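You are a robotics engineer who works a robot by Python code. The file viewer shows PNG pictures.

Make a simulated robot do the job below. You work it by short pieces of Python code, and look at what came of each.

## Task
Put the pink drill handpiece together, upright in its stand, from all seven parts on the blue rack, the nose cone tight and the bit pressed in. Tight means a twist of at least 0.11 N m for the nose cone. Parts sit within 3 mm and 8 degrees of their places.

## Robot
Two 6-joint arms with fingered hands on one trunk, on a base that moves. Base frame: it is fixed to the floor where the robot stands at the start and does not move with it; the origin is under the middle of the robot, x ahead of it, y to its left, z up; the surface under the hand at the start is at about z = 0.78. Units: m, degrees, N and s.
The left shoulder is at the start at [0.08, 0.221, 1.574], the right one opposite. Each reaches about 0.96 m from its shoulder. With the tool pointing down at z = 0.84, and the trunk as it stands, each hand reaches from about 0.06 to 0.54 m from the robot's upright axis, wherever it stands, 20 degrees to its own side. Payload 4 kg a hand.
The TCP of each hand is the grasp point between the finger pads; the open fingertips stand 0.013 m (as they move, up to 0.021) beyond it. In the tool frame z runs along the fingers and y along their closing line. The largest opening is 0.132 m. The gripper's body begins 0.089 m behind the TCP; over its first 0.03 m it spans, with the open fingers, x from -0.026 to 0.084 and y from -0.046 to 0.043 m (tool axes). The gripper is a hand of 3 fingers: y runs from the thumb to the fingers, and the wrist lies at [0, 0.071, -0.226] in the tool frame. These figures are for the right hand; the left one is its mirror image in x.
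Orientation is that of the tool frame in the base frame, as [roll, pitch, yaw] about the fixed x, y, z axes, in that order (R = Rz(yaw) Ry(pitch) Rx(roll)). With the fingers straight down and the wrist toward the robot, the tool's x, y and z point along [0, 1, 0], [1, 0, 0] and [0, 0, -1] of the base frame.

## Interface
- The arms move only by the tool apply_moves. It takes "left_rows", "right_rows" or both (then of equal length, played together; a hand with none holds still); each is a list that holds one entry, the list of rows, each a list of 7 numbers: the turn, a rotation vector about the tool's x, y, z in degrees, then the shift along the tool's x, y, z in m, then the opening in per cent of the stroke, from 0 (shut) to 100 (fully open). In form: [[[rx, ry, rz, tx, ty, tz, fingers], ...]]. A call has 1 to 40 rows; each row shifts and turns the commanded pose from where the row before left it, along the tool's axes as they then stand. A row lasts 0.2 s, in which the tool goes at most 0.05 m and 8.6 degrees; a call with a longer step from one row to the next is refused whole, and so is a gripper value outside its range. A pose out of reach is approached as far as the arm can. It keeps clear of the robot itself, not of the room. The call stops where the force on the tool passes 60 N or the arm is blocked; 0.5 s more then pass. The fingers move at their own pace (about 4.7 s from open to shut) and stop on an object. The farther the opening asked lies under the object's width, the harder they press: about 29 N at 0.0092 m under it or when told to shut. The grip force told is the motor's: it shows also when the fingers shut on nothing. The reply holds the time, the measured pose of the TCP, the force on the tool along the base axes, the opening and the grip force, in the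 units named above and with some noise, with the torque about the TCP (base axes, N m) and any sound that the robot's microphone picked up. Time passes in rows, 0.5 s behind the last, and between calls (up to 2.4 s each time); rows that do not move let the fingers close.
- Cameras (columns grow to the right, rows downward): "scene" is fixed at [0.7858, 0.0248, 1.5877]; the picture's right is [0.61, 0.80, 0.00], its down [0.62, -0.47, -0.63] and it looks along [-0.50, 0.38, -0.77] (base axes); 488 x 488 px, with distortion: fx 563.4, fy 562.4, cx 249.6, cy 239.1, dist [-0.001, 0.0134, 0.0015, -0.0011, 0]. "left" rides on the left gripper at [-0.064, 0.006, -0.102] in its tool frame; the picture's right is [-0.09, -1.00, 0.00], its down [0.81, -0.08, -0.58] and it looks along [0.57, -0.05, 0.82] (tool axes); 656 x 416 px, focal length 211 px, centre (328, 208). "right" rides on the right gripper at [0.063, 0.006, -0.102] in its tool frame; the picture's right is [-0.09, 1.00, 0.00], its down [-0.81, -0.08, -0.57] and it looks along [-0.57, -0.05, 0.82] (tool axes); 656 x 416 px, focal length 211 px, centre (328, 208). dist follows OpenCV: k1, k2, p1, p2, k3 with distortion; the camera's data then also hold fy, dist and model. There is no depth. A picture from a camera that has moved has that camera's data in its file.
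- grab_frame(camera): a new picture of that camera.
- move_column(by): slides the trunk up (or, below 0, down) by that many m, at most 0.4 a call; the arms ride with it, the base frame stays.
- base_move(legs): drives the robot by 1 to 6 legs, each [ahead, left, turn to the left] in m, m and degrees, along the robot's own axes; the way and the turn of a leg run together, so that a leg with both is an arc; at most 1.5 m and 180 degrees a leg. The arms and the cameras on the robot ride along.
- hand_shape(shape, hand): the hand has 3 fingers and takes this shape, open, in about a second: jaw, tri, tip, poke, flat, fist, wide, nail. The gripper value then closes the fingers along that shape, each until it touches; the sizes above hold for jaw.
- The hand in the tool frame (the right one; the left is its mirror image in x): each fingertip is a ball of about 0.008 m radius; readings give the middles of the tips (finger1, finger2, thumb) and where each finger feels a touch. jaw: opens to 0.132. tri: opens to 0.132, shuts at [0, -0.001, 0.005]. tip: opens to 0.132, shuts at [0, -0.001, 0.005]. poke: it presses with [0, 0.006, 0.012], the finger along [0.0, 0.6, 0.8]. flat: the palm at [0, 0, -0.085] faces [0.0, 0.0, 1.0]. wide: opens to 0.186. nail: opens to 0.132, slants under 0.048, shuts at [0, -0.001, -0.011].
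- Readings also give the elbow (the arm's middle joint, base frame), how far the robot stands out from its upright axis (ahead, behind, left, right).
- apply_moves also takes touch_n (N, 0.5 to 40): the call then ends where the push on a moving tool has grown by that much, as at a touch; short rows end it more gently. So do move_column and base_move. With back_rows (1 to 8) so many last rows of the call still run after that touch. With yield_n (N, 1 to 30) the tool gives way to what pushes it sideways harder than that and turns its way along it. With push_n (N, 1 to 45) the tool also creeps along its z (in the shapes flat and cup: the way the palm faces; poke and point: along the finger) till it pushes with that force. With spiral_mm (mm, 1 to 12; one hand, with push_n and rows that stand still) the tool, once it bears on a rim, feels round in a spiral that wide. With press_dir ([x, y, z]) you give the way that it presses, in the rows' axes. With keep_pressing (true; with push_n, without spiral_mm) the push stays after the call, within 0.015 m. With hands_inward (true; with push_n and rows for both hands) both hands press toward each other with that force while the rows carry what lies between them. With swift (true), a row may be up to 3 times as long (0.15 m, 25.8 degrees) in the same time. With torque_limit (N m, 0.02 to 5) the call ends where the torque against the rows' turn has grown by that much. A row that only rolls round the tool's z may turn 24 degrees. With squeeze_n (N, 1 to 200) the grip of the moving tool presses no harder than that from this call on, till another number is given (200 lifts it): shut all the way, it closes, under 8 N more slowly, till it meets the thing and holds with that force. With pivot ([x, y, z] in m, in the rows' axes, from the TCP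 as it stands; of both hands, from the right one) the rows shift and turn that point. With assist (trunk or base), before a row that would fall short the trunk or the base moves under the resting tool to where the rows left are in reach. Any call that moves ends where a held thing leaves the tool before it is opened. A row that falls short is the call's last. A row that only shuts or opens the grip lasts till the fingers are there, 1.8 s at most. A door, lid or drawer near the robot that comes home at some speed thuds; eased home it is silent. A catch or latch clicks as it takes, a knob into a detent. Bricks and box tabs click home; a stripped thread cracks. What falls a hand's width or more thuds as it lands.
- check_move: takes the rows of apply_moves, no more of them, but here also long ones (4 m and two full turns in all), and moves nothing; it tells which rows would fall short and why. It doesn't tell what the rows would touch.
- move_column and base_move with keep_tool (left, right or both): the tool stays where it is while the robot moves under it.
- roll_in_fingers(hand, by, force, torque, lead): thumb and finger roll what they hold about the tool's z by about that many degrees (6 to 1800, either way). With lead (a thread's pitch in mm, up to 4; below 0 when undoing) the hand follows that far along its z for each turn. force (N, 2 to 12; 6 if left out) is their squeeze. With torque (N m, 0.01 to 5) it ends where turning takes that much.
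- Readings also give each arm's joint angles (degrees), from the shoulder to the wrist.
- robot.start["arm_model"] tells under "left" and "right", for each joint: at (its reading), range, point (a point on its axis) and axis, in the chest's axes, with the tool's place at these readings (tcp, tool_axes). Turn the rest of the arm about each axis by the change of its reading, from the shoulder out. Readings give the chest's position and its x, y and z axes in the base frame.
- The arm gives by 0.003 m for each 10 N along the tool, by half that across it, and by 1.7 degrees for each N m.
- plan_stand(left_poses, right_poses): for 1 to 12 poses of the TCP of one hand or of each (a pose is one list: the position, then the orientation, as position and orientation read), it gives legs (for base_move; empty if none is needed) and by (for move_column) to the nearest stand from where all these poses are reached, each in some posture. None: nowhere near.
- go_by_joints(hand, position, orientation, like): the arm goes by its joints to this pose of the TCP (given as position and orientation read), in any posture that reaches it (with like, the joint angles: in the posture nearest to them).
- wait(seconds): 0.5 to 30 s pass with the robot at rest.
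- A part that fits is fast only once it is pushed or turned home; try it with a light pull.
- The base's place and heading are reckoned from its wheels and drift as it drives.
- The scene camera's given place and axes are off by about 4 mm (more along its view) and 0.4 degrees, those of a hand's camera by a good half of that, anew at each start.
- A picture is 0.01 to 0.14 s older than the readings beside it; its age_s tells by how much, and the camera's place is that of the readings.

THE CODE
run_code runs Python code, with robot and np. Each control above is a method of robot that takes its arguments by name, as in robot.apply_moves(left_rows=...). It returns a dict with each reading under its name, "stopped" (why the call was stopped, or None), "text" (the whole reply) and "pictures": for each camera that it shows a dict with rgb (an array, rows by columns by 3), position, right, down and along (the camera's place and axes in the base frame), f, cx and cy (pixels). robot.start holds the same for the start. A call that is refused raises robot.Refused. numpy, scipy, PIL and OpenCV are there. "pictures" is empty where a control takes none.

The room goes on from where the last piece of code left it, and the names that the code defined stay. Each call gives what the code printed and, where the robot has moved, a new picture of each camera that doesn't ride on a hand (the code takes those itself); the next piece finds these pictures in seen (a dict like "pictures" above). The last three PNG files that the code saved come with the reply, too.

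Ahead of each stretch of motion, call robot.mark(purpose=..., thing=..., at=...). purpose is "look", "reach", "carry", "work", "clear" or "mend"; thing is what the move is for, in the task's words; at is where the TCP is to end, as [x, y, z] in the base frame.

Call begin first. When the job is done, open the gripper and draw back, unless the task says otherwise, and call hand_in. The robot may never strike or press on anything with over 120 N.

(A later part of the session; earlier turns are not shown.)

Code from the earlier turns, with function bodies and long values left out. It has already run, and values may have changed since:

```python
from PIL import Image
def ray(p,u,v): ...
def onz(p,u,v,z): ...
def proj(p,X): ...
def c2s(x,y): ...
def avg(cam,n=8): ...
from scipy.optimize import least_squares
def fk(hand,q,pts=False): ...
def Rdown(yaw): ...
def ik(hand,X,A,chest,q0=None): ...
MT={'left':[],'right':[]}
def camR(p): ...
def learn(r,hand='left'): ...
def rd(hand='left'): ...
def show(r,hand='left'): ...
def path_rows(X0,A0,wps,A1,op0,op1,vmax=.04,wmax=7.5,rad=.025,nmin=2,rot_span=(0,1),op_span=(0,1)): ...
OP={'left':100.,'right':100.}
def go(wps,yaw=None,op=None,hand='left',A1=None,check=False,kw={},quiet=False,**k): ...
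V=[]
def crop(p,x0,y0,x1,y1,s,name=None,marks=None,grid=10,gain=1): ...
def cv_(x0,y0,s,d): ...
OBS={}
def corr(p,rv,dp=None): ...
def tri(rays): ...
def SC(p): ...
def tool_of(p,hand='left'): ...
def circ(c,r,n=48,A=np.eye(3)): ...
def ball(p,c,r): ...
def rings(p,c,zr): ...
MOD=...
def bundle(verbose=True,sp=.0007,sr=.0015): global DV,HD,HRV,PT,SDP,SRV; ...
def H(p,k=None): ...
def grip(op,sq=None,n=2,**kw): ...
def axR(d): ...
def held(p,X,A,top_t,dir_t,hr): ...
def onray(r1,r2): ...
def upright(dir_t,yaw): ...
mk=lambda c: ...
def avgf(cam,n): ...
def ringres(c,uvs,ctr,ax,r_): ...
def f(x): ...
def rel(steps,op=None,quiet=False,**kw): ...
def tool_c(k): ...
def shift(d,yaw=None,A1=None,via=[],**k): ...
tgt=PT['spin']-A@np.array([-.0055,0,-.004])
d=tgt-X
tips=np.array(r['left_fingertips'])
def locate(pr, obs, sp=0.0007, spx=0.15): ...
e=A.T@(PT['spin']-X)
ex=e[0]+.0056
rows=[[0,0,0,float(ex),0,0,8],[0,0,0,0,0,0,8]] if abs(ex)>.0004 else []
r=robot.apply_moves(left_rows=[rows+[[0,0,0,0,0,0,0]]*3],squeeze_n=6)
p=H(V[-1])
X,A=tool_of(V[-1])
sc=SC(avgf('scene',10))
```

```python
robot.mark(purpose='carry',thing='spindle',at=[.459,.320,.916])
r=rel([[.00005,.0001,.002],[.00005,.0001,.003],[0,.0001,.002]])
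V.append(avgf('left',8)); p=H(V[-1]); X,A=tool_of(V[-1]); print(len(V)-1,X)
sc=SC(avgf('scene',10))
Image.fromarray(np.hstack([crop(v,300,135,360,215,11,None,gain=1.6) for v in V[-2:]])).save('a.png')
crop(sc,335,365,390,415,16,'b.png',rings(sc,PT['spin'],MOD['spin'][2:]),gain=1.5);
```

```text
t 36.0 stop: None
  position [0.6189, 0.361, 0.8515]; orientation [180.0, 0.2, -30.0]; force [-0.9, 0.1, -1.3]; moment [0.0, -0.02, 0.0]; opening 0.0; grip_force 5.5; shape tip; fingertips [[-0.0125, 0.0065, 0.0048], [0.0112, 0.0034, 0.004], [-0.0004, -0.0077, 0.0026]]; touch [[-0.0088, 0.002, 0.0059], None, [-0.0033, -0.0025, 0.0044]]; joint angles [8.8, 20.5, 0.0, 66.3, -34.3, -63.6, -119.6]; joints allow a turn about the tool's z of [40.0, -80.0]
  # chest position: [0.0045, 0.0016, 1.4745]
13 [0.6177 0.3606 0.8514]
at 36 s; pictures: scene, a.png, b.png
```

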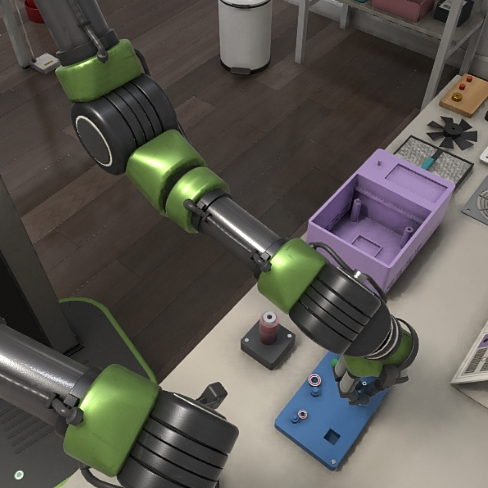

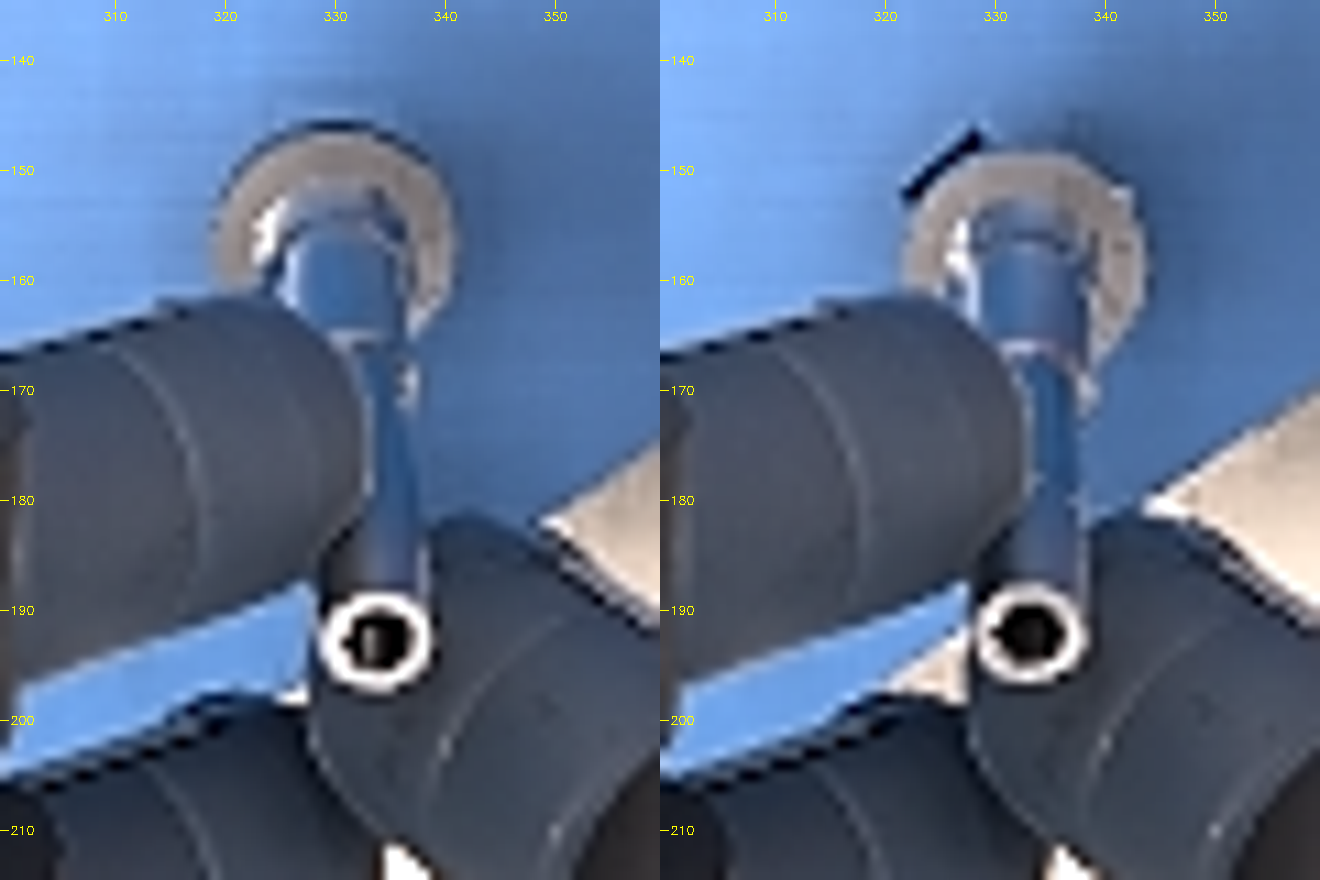

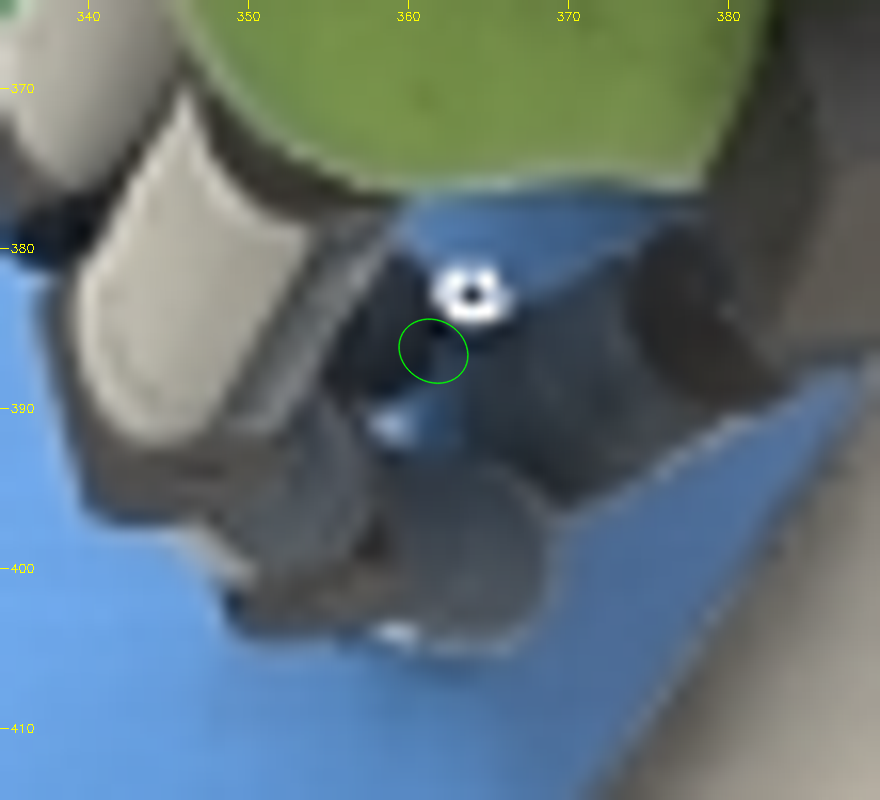

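```python
BT=PT['btop'].copy()
X,A=rd(); tgt=BT-Rdown(-30)@np.array([-.005,-.002,0])+[0,0,.047+.021]
r=go([X+[0,0,.06],tgt+[.04,.01,.012],tgt],yaw=-30,vmax=.02,rad=.03); learn(r)
def snap(n=8,m=12):
    global p,sc,X,A
    V.append(avgf('left',n)); p=H(V[-1]); X,A=tool_of(V[-1]); sc=SC(avgf('scene',m)); print('view',len(V)-1,X)
snap()
crop(p,285,120,375,210,14,'a.png',rings(p,BT,[(BT[2],.0038),(BT[2],.01),(BT[2]-.008,.014)])+mk(p)[:2],gain=1.4)
crop(sc,245,270,295,330,18,'b.png',rings(sc,BT,[(BT[2],.0038)]),gain=1.2);
```

```text
t 39.1 stop: None
  position [0.459, 0.3193, 0.9381]; orientation [-179.9, 0.2, -30.0]; force [0.5, -0.3, -1.0]; moment [0.02, -0.01, 0.02]; opening 0.0; grip_force 3.0; shape tip; fingertips [[-0.0117, 0.0057, 0.0058], [0.0119, 0.0035, 0.0038], [0.0002, -0.0088, 0.0042]]; touch [[-0.0079, 0.0008, 0.0059], None, [-0.0054, -0.0032, 0.0046]]; joint angles [5.8, -4.9, 0.0, 112.7, -31.9, -82.8, -128.9]; joints allow a turn about the tool's z of [40.0, -50.0]
  # chest position: [0.0037, 0.001, 1.4731]
view 14 [0.4579 0.3175 0.939 ]
at 39 s; pictures: scene, a.png, b.png
```

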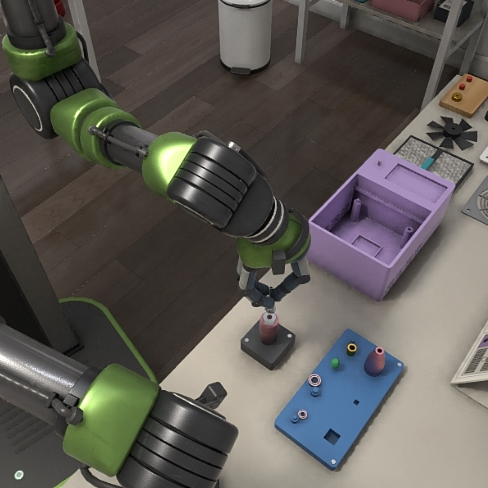

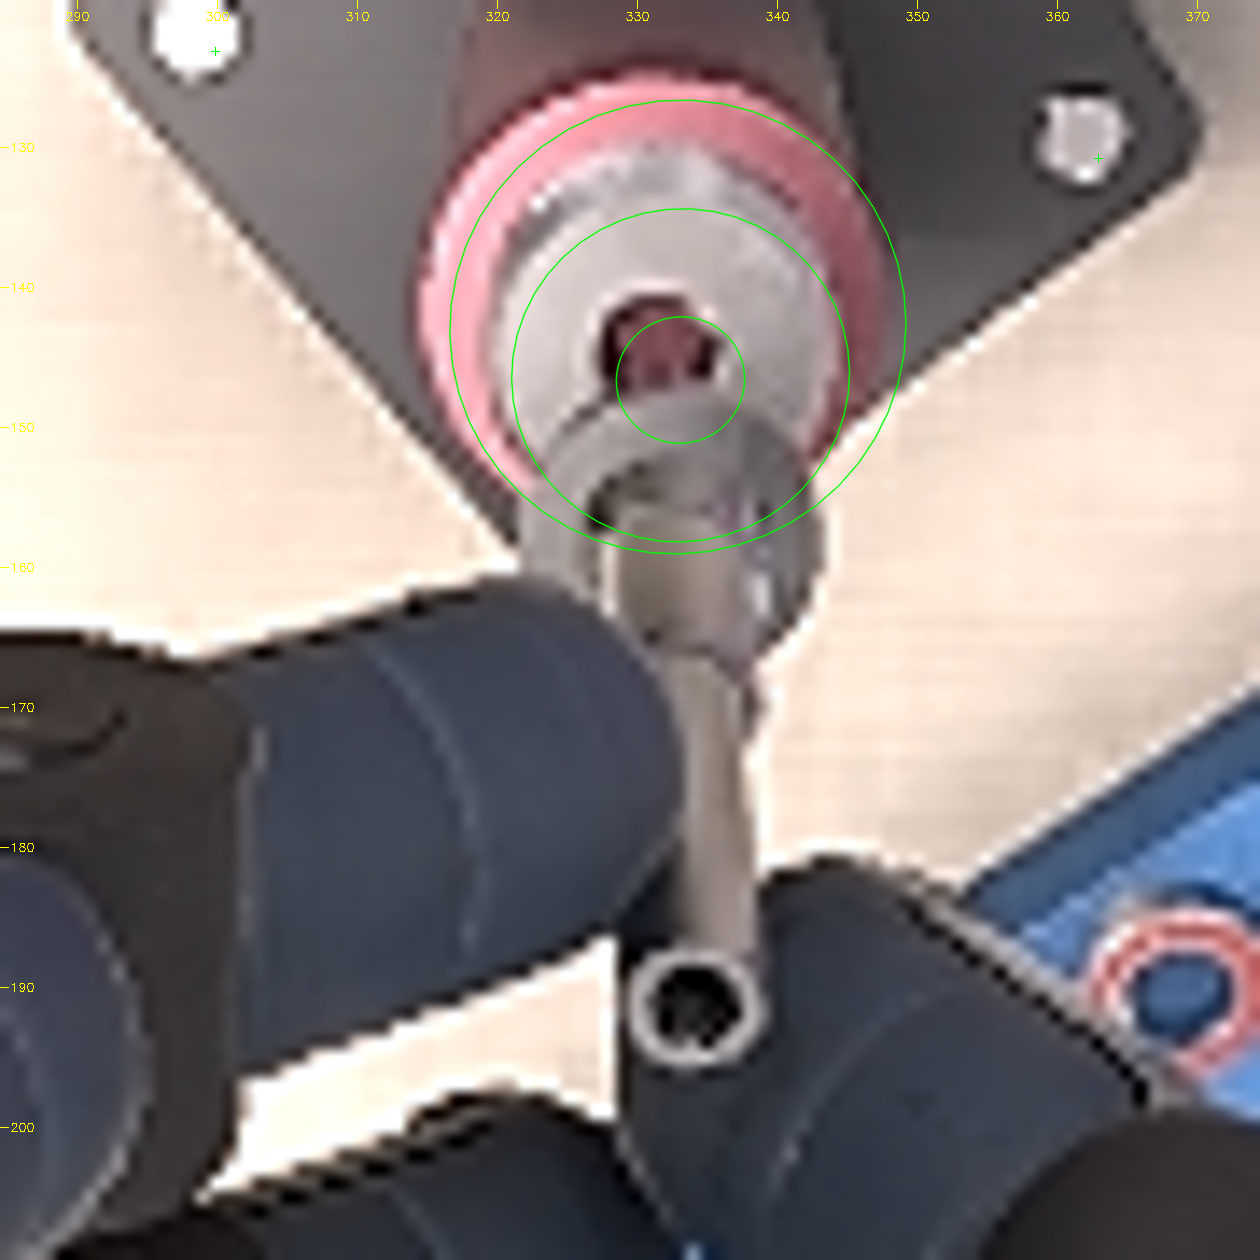

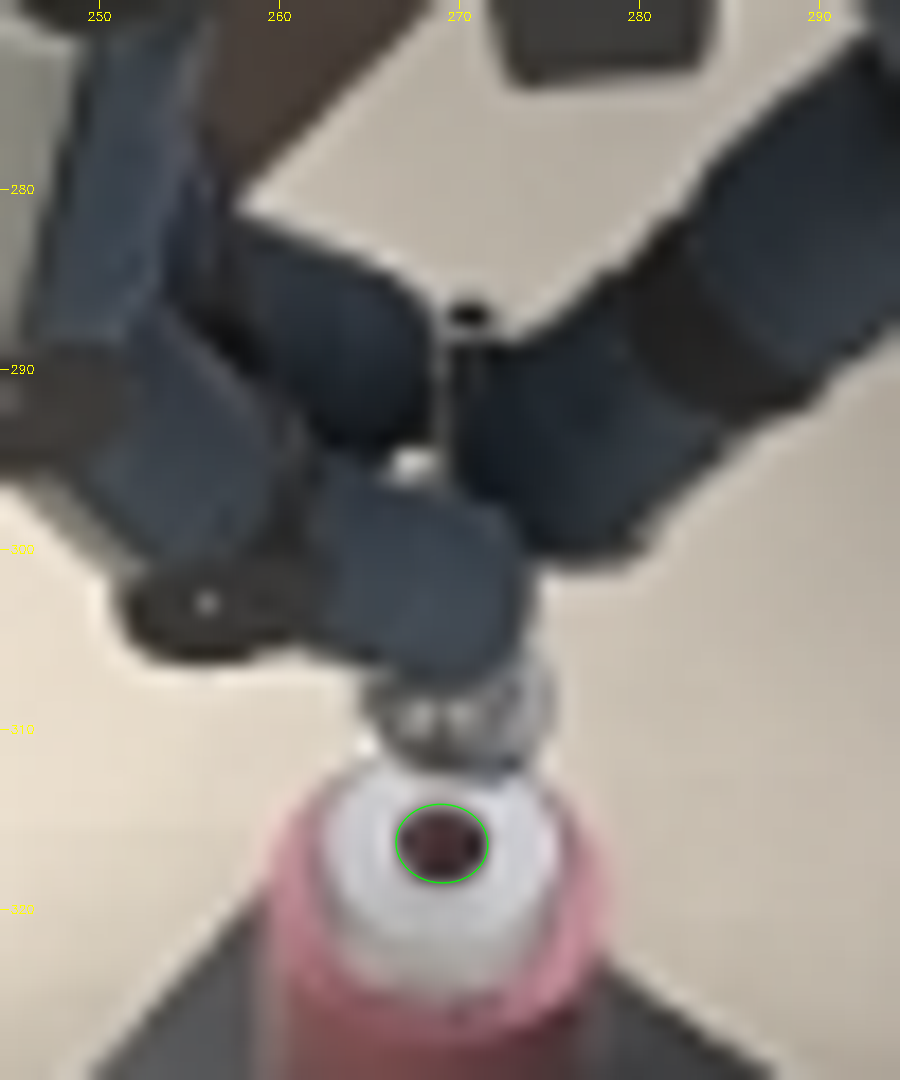

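```python
o=cv_(285,120,14,dict(btop=(659,354),sA=(197,31),sB=(1084,138),bb=(1184,990)));OBS[14]=o
p,X,A=locate(V[14],o,sp=.001)
h=cv_(285,120,14,dict(top=(694,1007),fl=(673,545)))
top=onray(ray(p,*h['top']),ray(sc,*cv_(245,270,18,dict(a=(469,316)))['a']));print(top,A.T@(top-X),proj(sc,top))
fl=onz(p,*h['fl'],top[2]-.05); d=(fl-top)/np.linalg.norm(fl-top); print(fl,d,'tail',fl+d*.012-BT)
top_t=A.T@(top-X);dir_t=A.T@d
hr=[(0,.003),(.05,.008),(.052,.008),(.062,.003)]
crop(p,305,130,360,200,16,'a.png',held(p,X,A,top_t,dir_t,hr)+rings(p,BT,[(BT[2],.0038)]),gain=1.4)
crop(sc,255,280,285,325,24,'b.png',held(sc,X,A,top_t,dir_t,hr)+rings(sc,BT,[(BT[2],.0038)]),gain=1.2);
```

```text
shift [1.7472 0.487  0.7302] res [ 0.0984 -0.0709  0.1928 -0.1082 -0.041  -0.0791 -0.3115  0.3896]
[0.4547 0.3232 0.9451] [-0.0069 -0.0021 -0.0053] [270.7809 287.0552]
[0.4563 0.3227 0.8951] [ 0.0308 -0.0103 -0.9995] tail [ 0.0018 -0.0005  0.0141]
at 39 s; pictures: a.png, b.png
```

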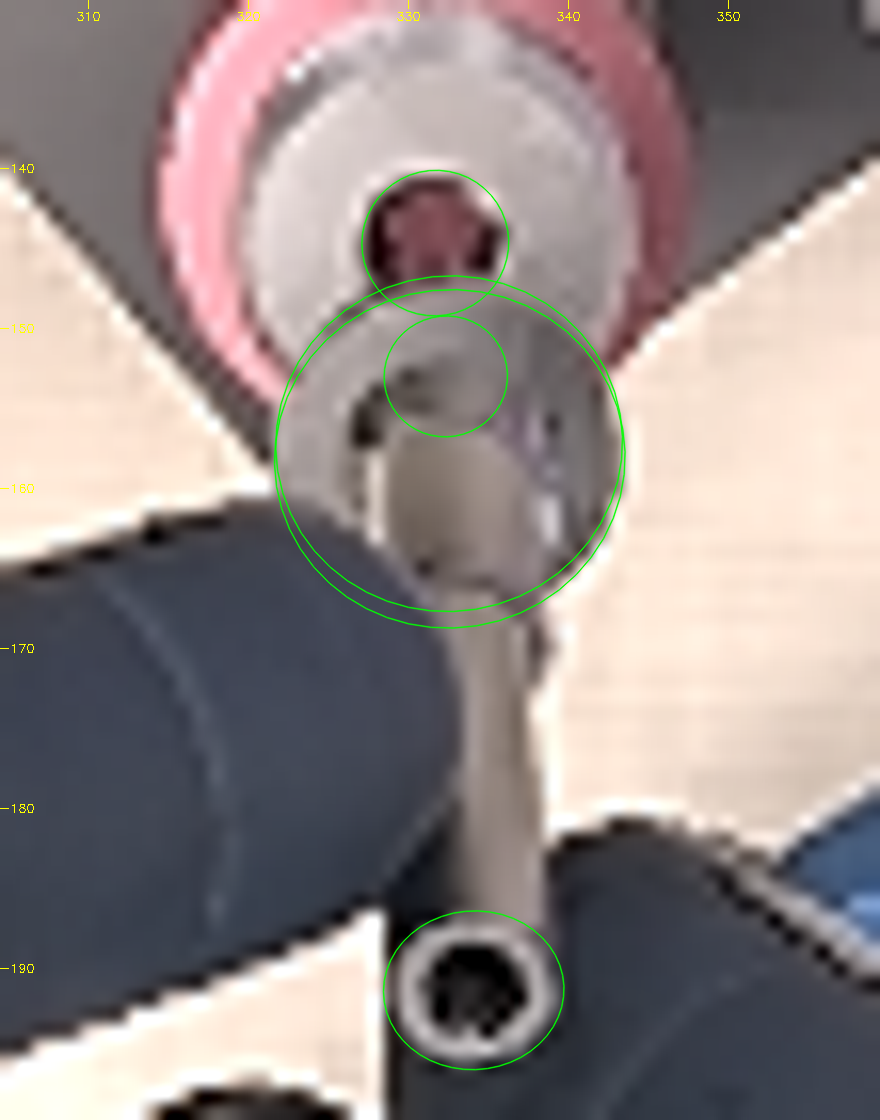

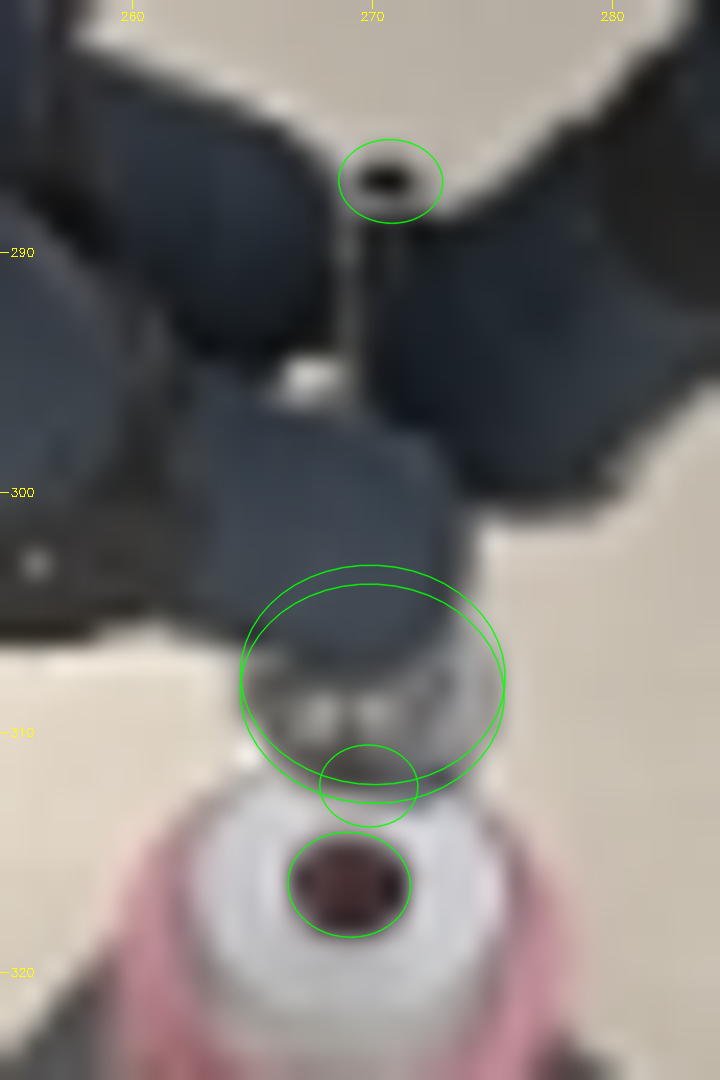

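```python
A1=upright(dir_t,-30); tail_t=top_t+dir_t*.062
tgt=BT+[0,0,.002]-A1@tail_t
r=shift(tgt-X,A1=A1,vmax=.005,wmax=1)
snap()
crop(p,285,120,375,210,14,'a.png',held(p,X,A,top_t,dir_t,hr[:2])+rings(p,BT,[(BT[2]-.008,.014)])+mk(p)[:2],gain=1.4)
crop(sc,255,280,285,325,24,'b.png',held(sc,X,A,top_t,dir_t,hr[:2])+rings(sc,BT,[(BT[2],.0038)]),gain=1.2);
```

```text
t 40.3 stop: None
  position [0.4597, 0.3192, 0.9247]; orientation [179.5, 1.9, -30.0]; force [-0.7, 0.3, -0.5]; moment [-0.01, 0.0, -0.01]; opening 0.0; grip_force 3.0; shape tip; fingertips [[-0.0117, 0.0057, 0.0058], [0.0119, 0.0035, 0.0038], [0.0002, -0.0088, 0.0042]]; touch [[-0.0081, 0.0007, 0.0062], None, [-0.0055, -0.005, 0.0054]]; joint angles [5.5, -4.2, 0.0, 109.9, -32.5, -82.5, -128.6]; joints allow a turn about the tool's z of [40.0, -50.0]
  # chest position: [0.004, 0.001, 1.4731]
view 15 [0.4592 0.3187 0.9271]
at 40 s; pictures: scene, a.png, b.png
```

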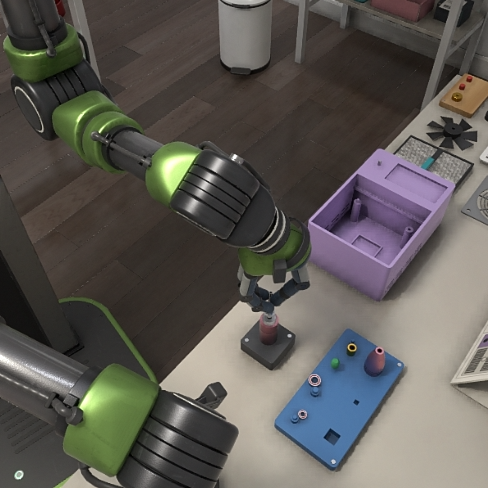

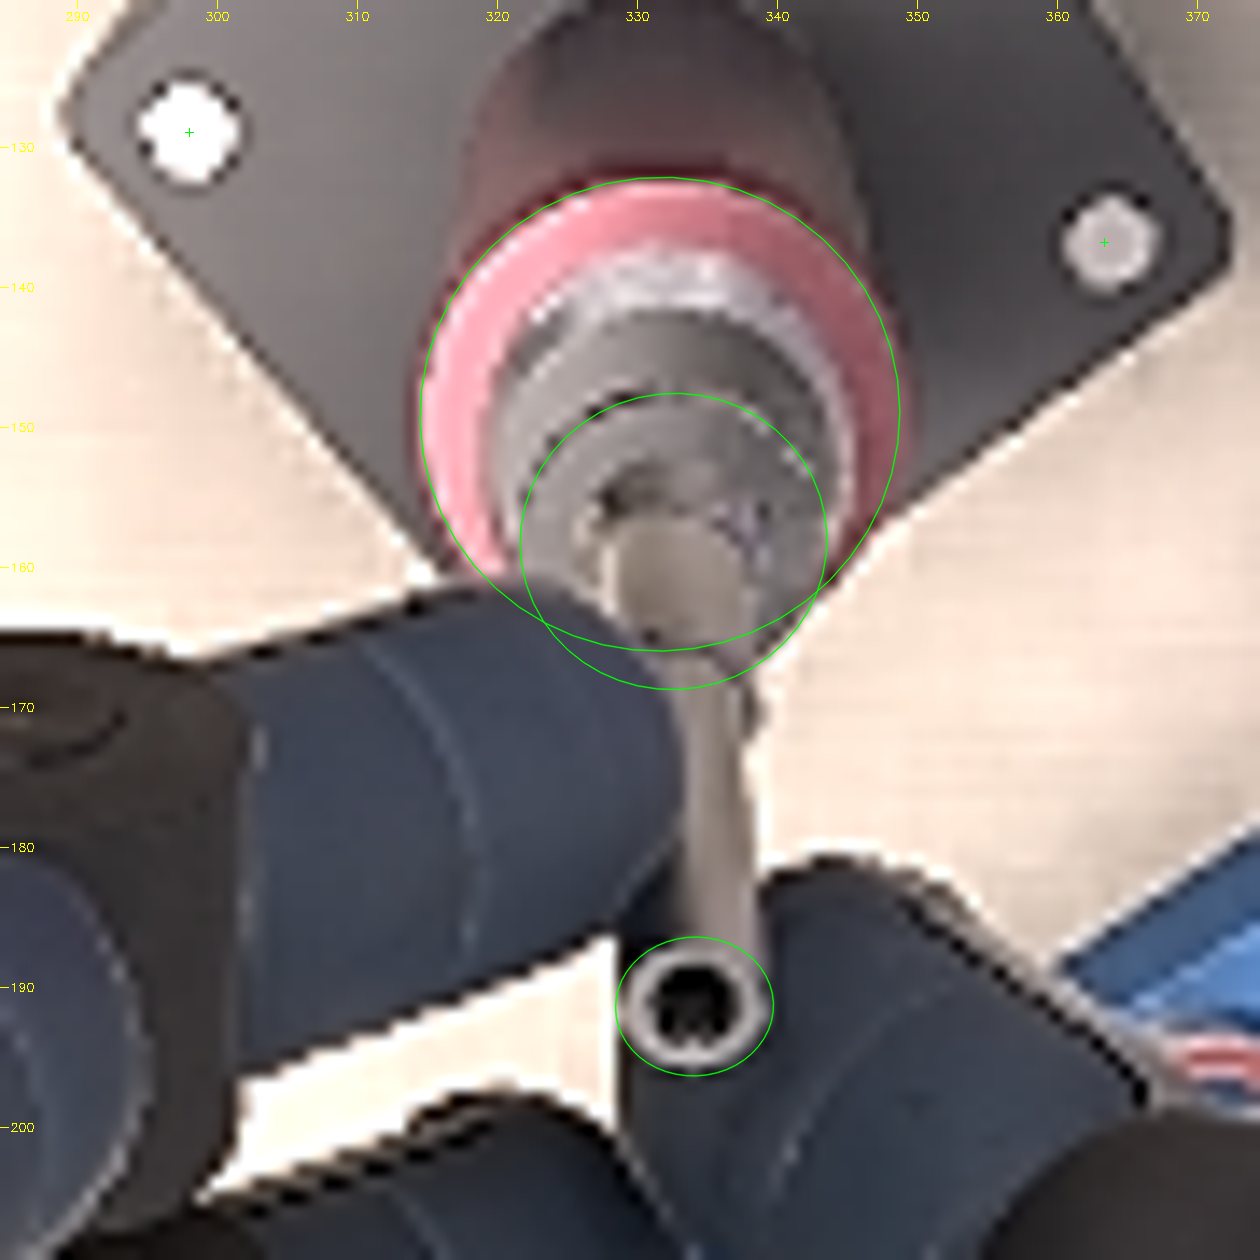

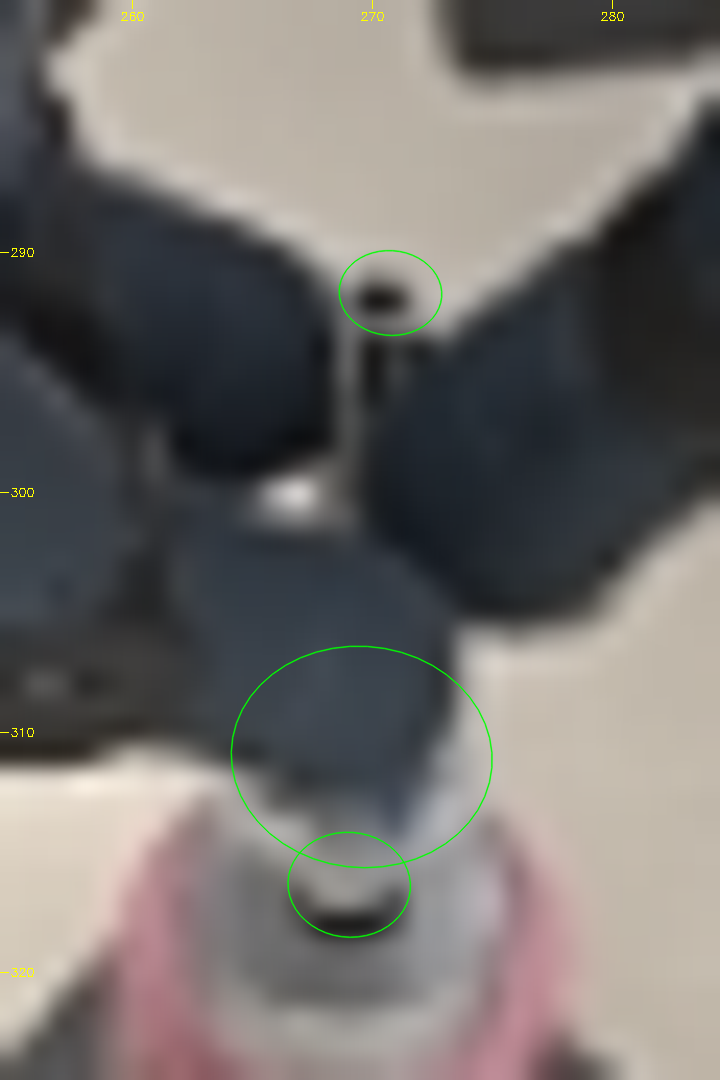

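```python
print(X+A@tail_t-BT, A@dir_t)
r=rel([[0,0,-.002]]*7,touch_n=2.5)
snap()
Image.fromarray(np.hstack([crop(p,295,125,370,215,10,None,held(p,X,A,top_t,dir_t,hr[:2])+rings(p,BT,[(BT[2]-.008,.014)])+mk(p)[:2],gain=1.4),
crop(sc,255,283,285,328,20,None,held(sc,X,A,top_t,dir_t,hr[:2])+[(proj(sc,BT+[0,0,.052]),(255,0,0))],gain=1.2)])).save('a.png')
```

```text
[-0.0003  0.0007  0.0016] [ 0.0015 -0.0041 -1.    ]
t 42.3 stop: stopped in row 7 (left hand): the force on the tool changed by as much as was asked; the commanded pose now lies on the row's line, as far along as the tool got
  position [0.4603, 0.3199, 0.9154]; orientation [179.6, 1.9, -30.0]; force [-0.2, 0.2, 0.6]; moment [-0.03, 0.01, -0.01]; opening 0.0; grip_force 3.8; shape tip; fingertips [[-0.0119, 0.0051, 0.0047], [0.0119, 0.0035, 0.0038], [0.0002, -0.0088, 0.0042]]; touch [[-0.0096, 0.0006, 0.0053], None, [-0.0049, -0.0042, 0.0049]]; joint angles [5.6, -4.3, 0.0, 108.2, -32.7, -80.9, -127.6]; joints allow a turn about the tool's z of [40.0, -50.0]
  # chest position: [0.0041, 0.0011, 1.4731]
  # stopped in row 7 (left hand): the force on the tool changed by as much as was asked; the commanded pose now lies on the row's line, as far along as the tool got
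view 16 [0.4606 0.3193 0.9136]
at 42 s; pictures: scene, a.png
```

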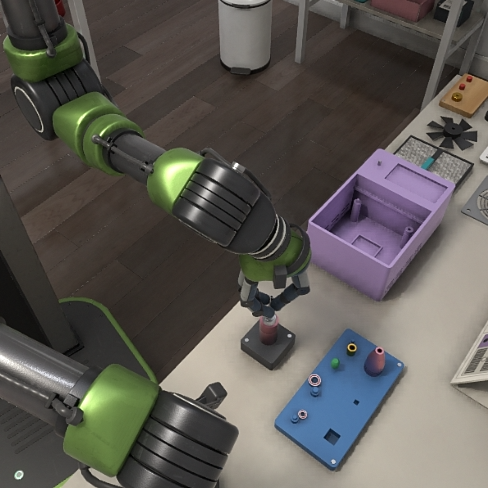

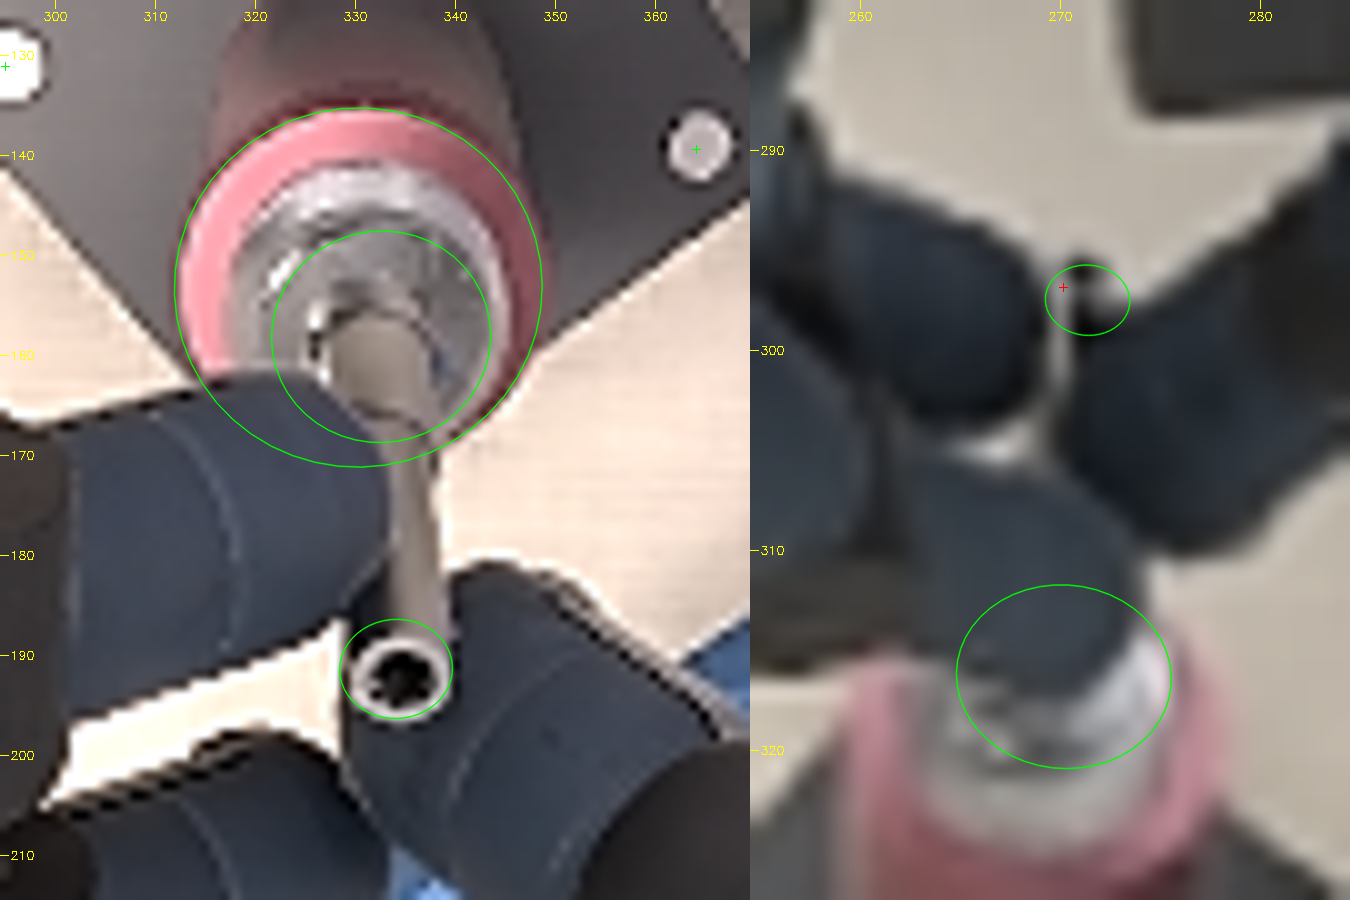

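```python
robot.mark(purpose='work',thing='spindle',at=[.4595,.3185,.912])
r=rel([[-.0003,-.0005,-.001],[-.0003,-.0005,-.001],[0,0,-.001],[0,0,-.001],[0,0,0],[0,0,0]],touch_n=7)
snap()
Image.fromarray(np.hstack([crop(p,295,125,370,215,10,None,rings(p,BT,[(BT[2]-.008,.014)])+mk(p)[:2],gain=1.4),
crop(sc,255,283,285,328,20,None,[(proj(sc,BT+[0,0,.052]),(255,0,0))],gain=1.2)])).save('a.png')
```

```text
t 43.9 stop: None
  position [0.4585, 0.3186, 0.9097]; orientation [179.6, 1.8, -30.0]; force [0.0, 0.8, -0.1]; mean force [-0.1, -0.36, 0.37]; moment [0.01, 0.0, 0.0]; opening 0.0; grip_force 5.7; shape tip; fingertips [[-0.0129, 0.0004, 0.0044], [0.0125, 0.0032, 0.0038], [0.0, -0.0059, 0.0025]]; joint angles [5.4, -4.6, 0.0, 107.8, -32.8, -80.5, -127.1]; joints allow a turn about the tool's z of [40.0, -50.0]
  # chest position: [0.0039, 0.001, 1.4731]
view 17 [0.4585 0.319  0.9109]
at 44 s; pictures: scene, a.png
```

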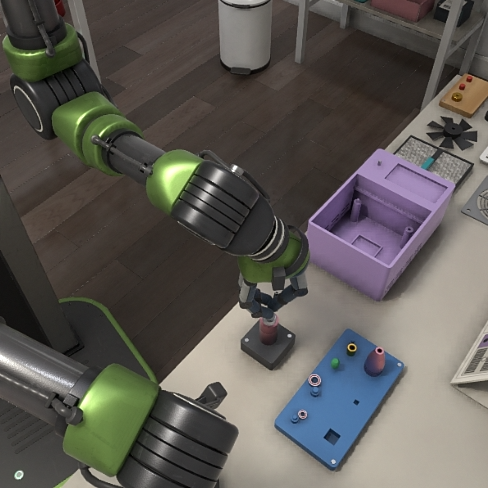

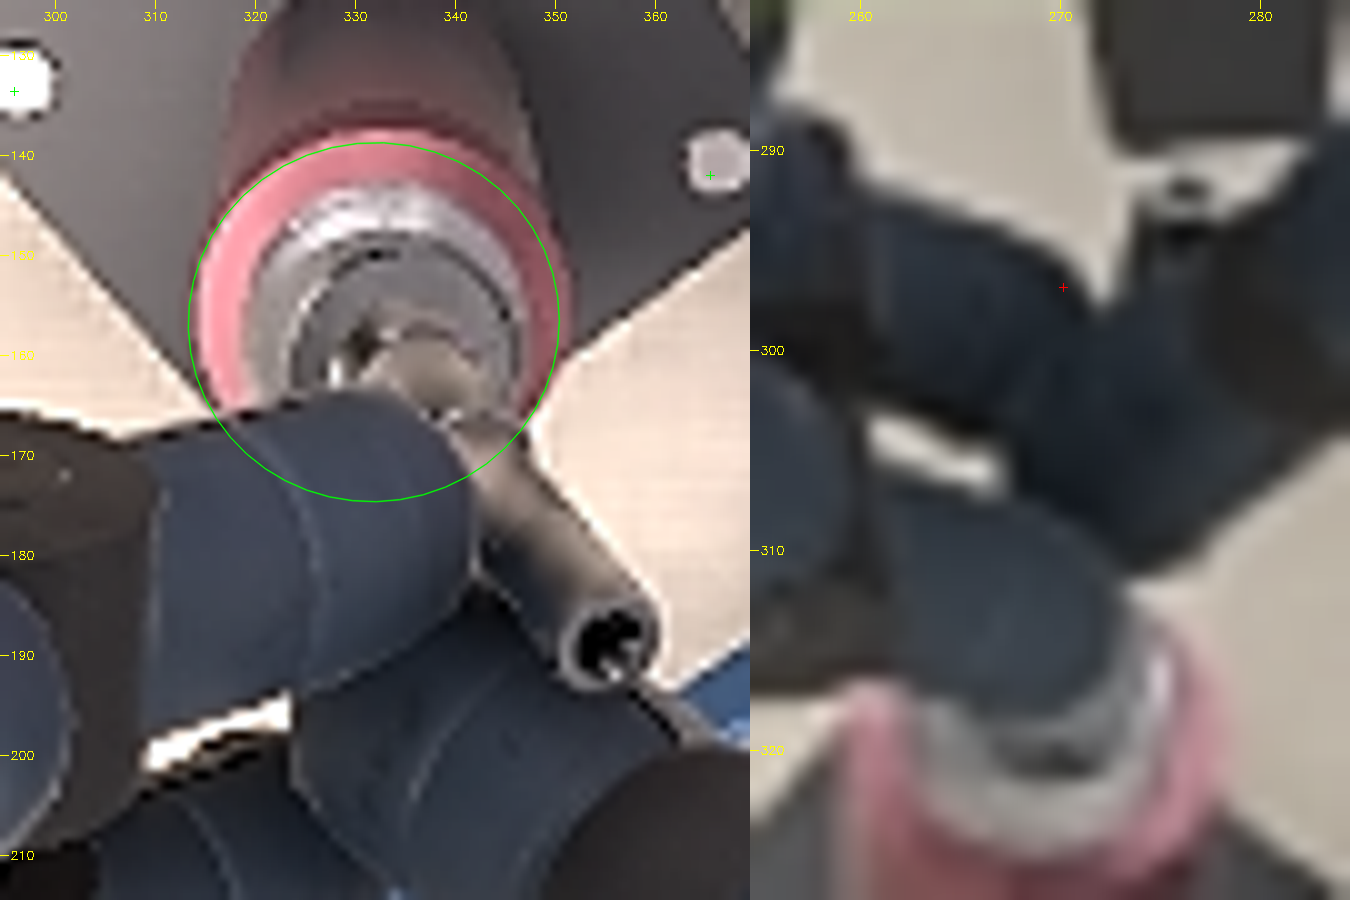

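```python
top=onray(ray(p,355.4,188.6),ray(sc,276.2,292.0));print(top-BT,A.T@(top-X))
Ad=Rdown(-30); d=Ad@np.array([.021,.008,0])
robot.mark(purpose='mend',thing='spindle',at=list(X+d))
r=shift(d,yaw=-30,vmax=.004)
snap()
Image.fromarray(np.hstack([crop(p,305,100,380,190,10,None,rings(p,BT,[(BT[2]-.008,.014),(BT[2]+.052,.003)])+mk(p)[:2],gain=1.4),
crop(sc,255,283,285,328,20,None,[(proj(sc,BT+[0,0,.052]),(255,0,0))],gain=1.2)])).save('a.png')
```

```text
[-0.0008  0.0125  0.0524] [-0.0125 -0.012  -0.0102]
t 46.0 stop: None
  position [0.4727, 0.2997, 0.9101]; orientation [-179.9, 0.0, -30.0]; force [0.5, -0.5, -0.1]; moment [0.0, -0.03, 0.01]; opening 0.0; grip_force 2.8; shape tip; fingertips [[-0.0122, 0.0022, 0.004], [0.011, 0.004, 0.0051], [0.0, -0.0059, 0.0025]]; joint angles [2.6, -3.7, 0.0, 106.9, -33.5, -80.5, -123.7]; joints allow a turn about the tool's z of [40.0, -50.0]
  # chest position: [0.0039, 0.001, 1.4731]
view 18 [0.4734 0.2999 0.9119]
at 46 s; pictures: scene, a.png
```

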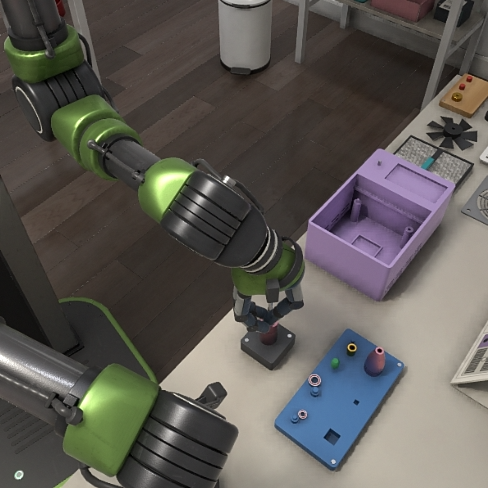

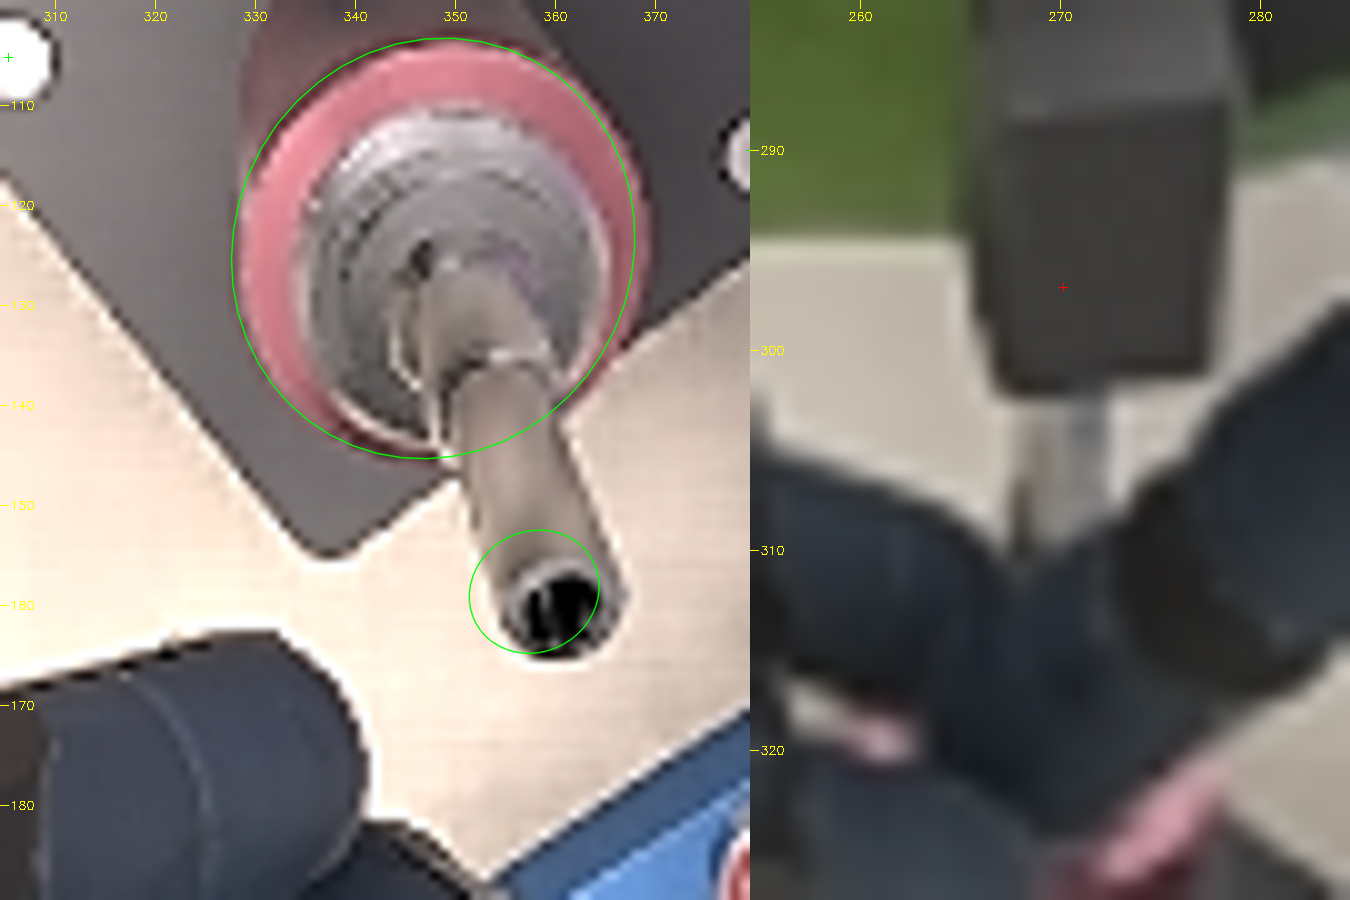

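```python
g=PT['bb']
robot.mark(purpose='reach',thing='large bearing',at=[g[0],g[1],.80])
r=robot.hand_shape(shape='nail',hand='left'); show(r); OP['left']=100
r=go([(g[0]-.01,g[1]-.004,.89),(g[0],g[1],.832)],yaw=-52,op=20,vmax=.009,op_span=(0,.7),rad=.04); learn(r)
snap()
tips=np.array(r['left_fingertips'])
crop(p,240,110,420,260,8,'a.png',rings(p,g,[(.802,.0095),(.802,.005)])+[ball(p,X+A@t,.008) for t in tips],gain=1.6)
crop(sc,270,330,360,420,12,'b.png',[ball(sc,X+A@t,.008) for t in tips],gain=1.4)
crop(sc,255,283,285,328,20,'c.png',[(proj(sc,BT+[0,0,.052]),(255,0,0))],gain=1.2);
```

```text
t 46.9 stop: None
  position [0.4727, 0.2997, 0.9101]; orientation [-179.9, 0.0, -30.0]; force [-0.5, -0.7, -0.4]; moment [-0.04, 0.01, -0.04]; opening 0.1318; grip_force 0.0; shape nail; fingertips [[-0.0116, 0.065, 0.0094], [0.0125, 0.0651, 0.0074], [0.0004, -0.0706, 0.0059]]; joint angles [2.6, -3.7, 0.0, 106.9, -33.5, -80.5, -123.7]
  # chest position: [0.004, 0.001, 1.4731]
t 50.8 stop: None
  position [0.5511, 0.3347, 0.8315]; orientation [179.8, 0.0, -52.2]; force [0.2, -0.2, -0.3]; moment [-0.03, 0.01, 0.02]; opening 0.0268; grip_force 0.1; shape nail; fingertips [[-0.0116, 0.0211, -0.0116], [0.0122, 0.0217, -0.0109], [-0.0005, -0.0222, -0.012]]; joint angles [9.6, 6.1, 0.0, 82.5, -22.0, -54.2, -144.4]; joints allow a turn about the tool's z of [20.0, -140.0]
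  # chest position: [0.0049, 0.0015, 1.4743]
view 19 [0.5516 0.3332 0.8322]
at 51 s; pictures: scene, a.png, b.png, c.png
```

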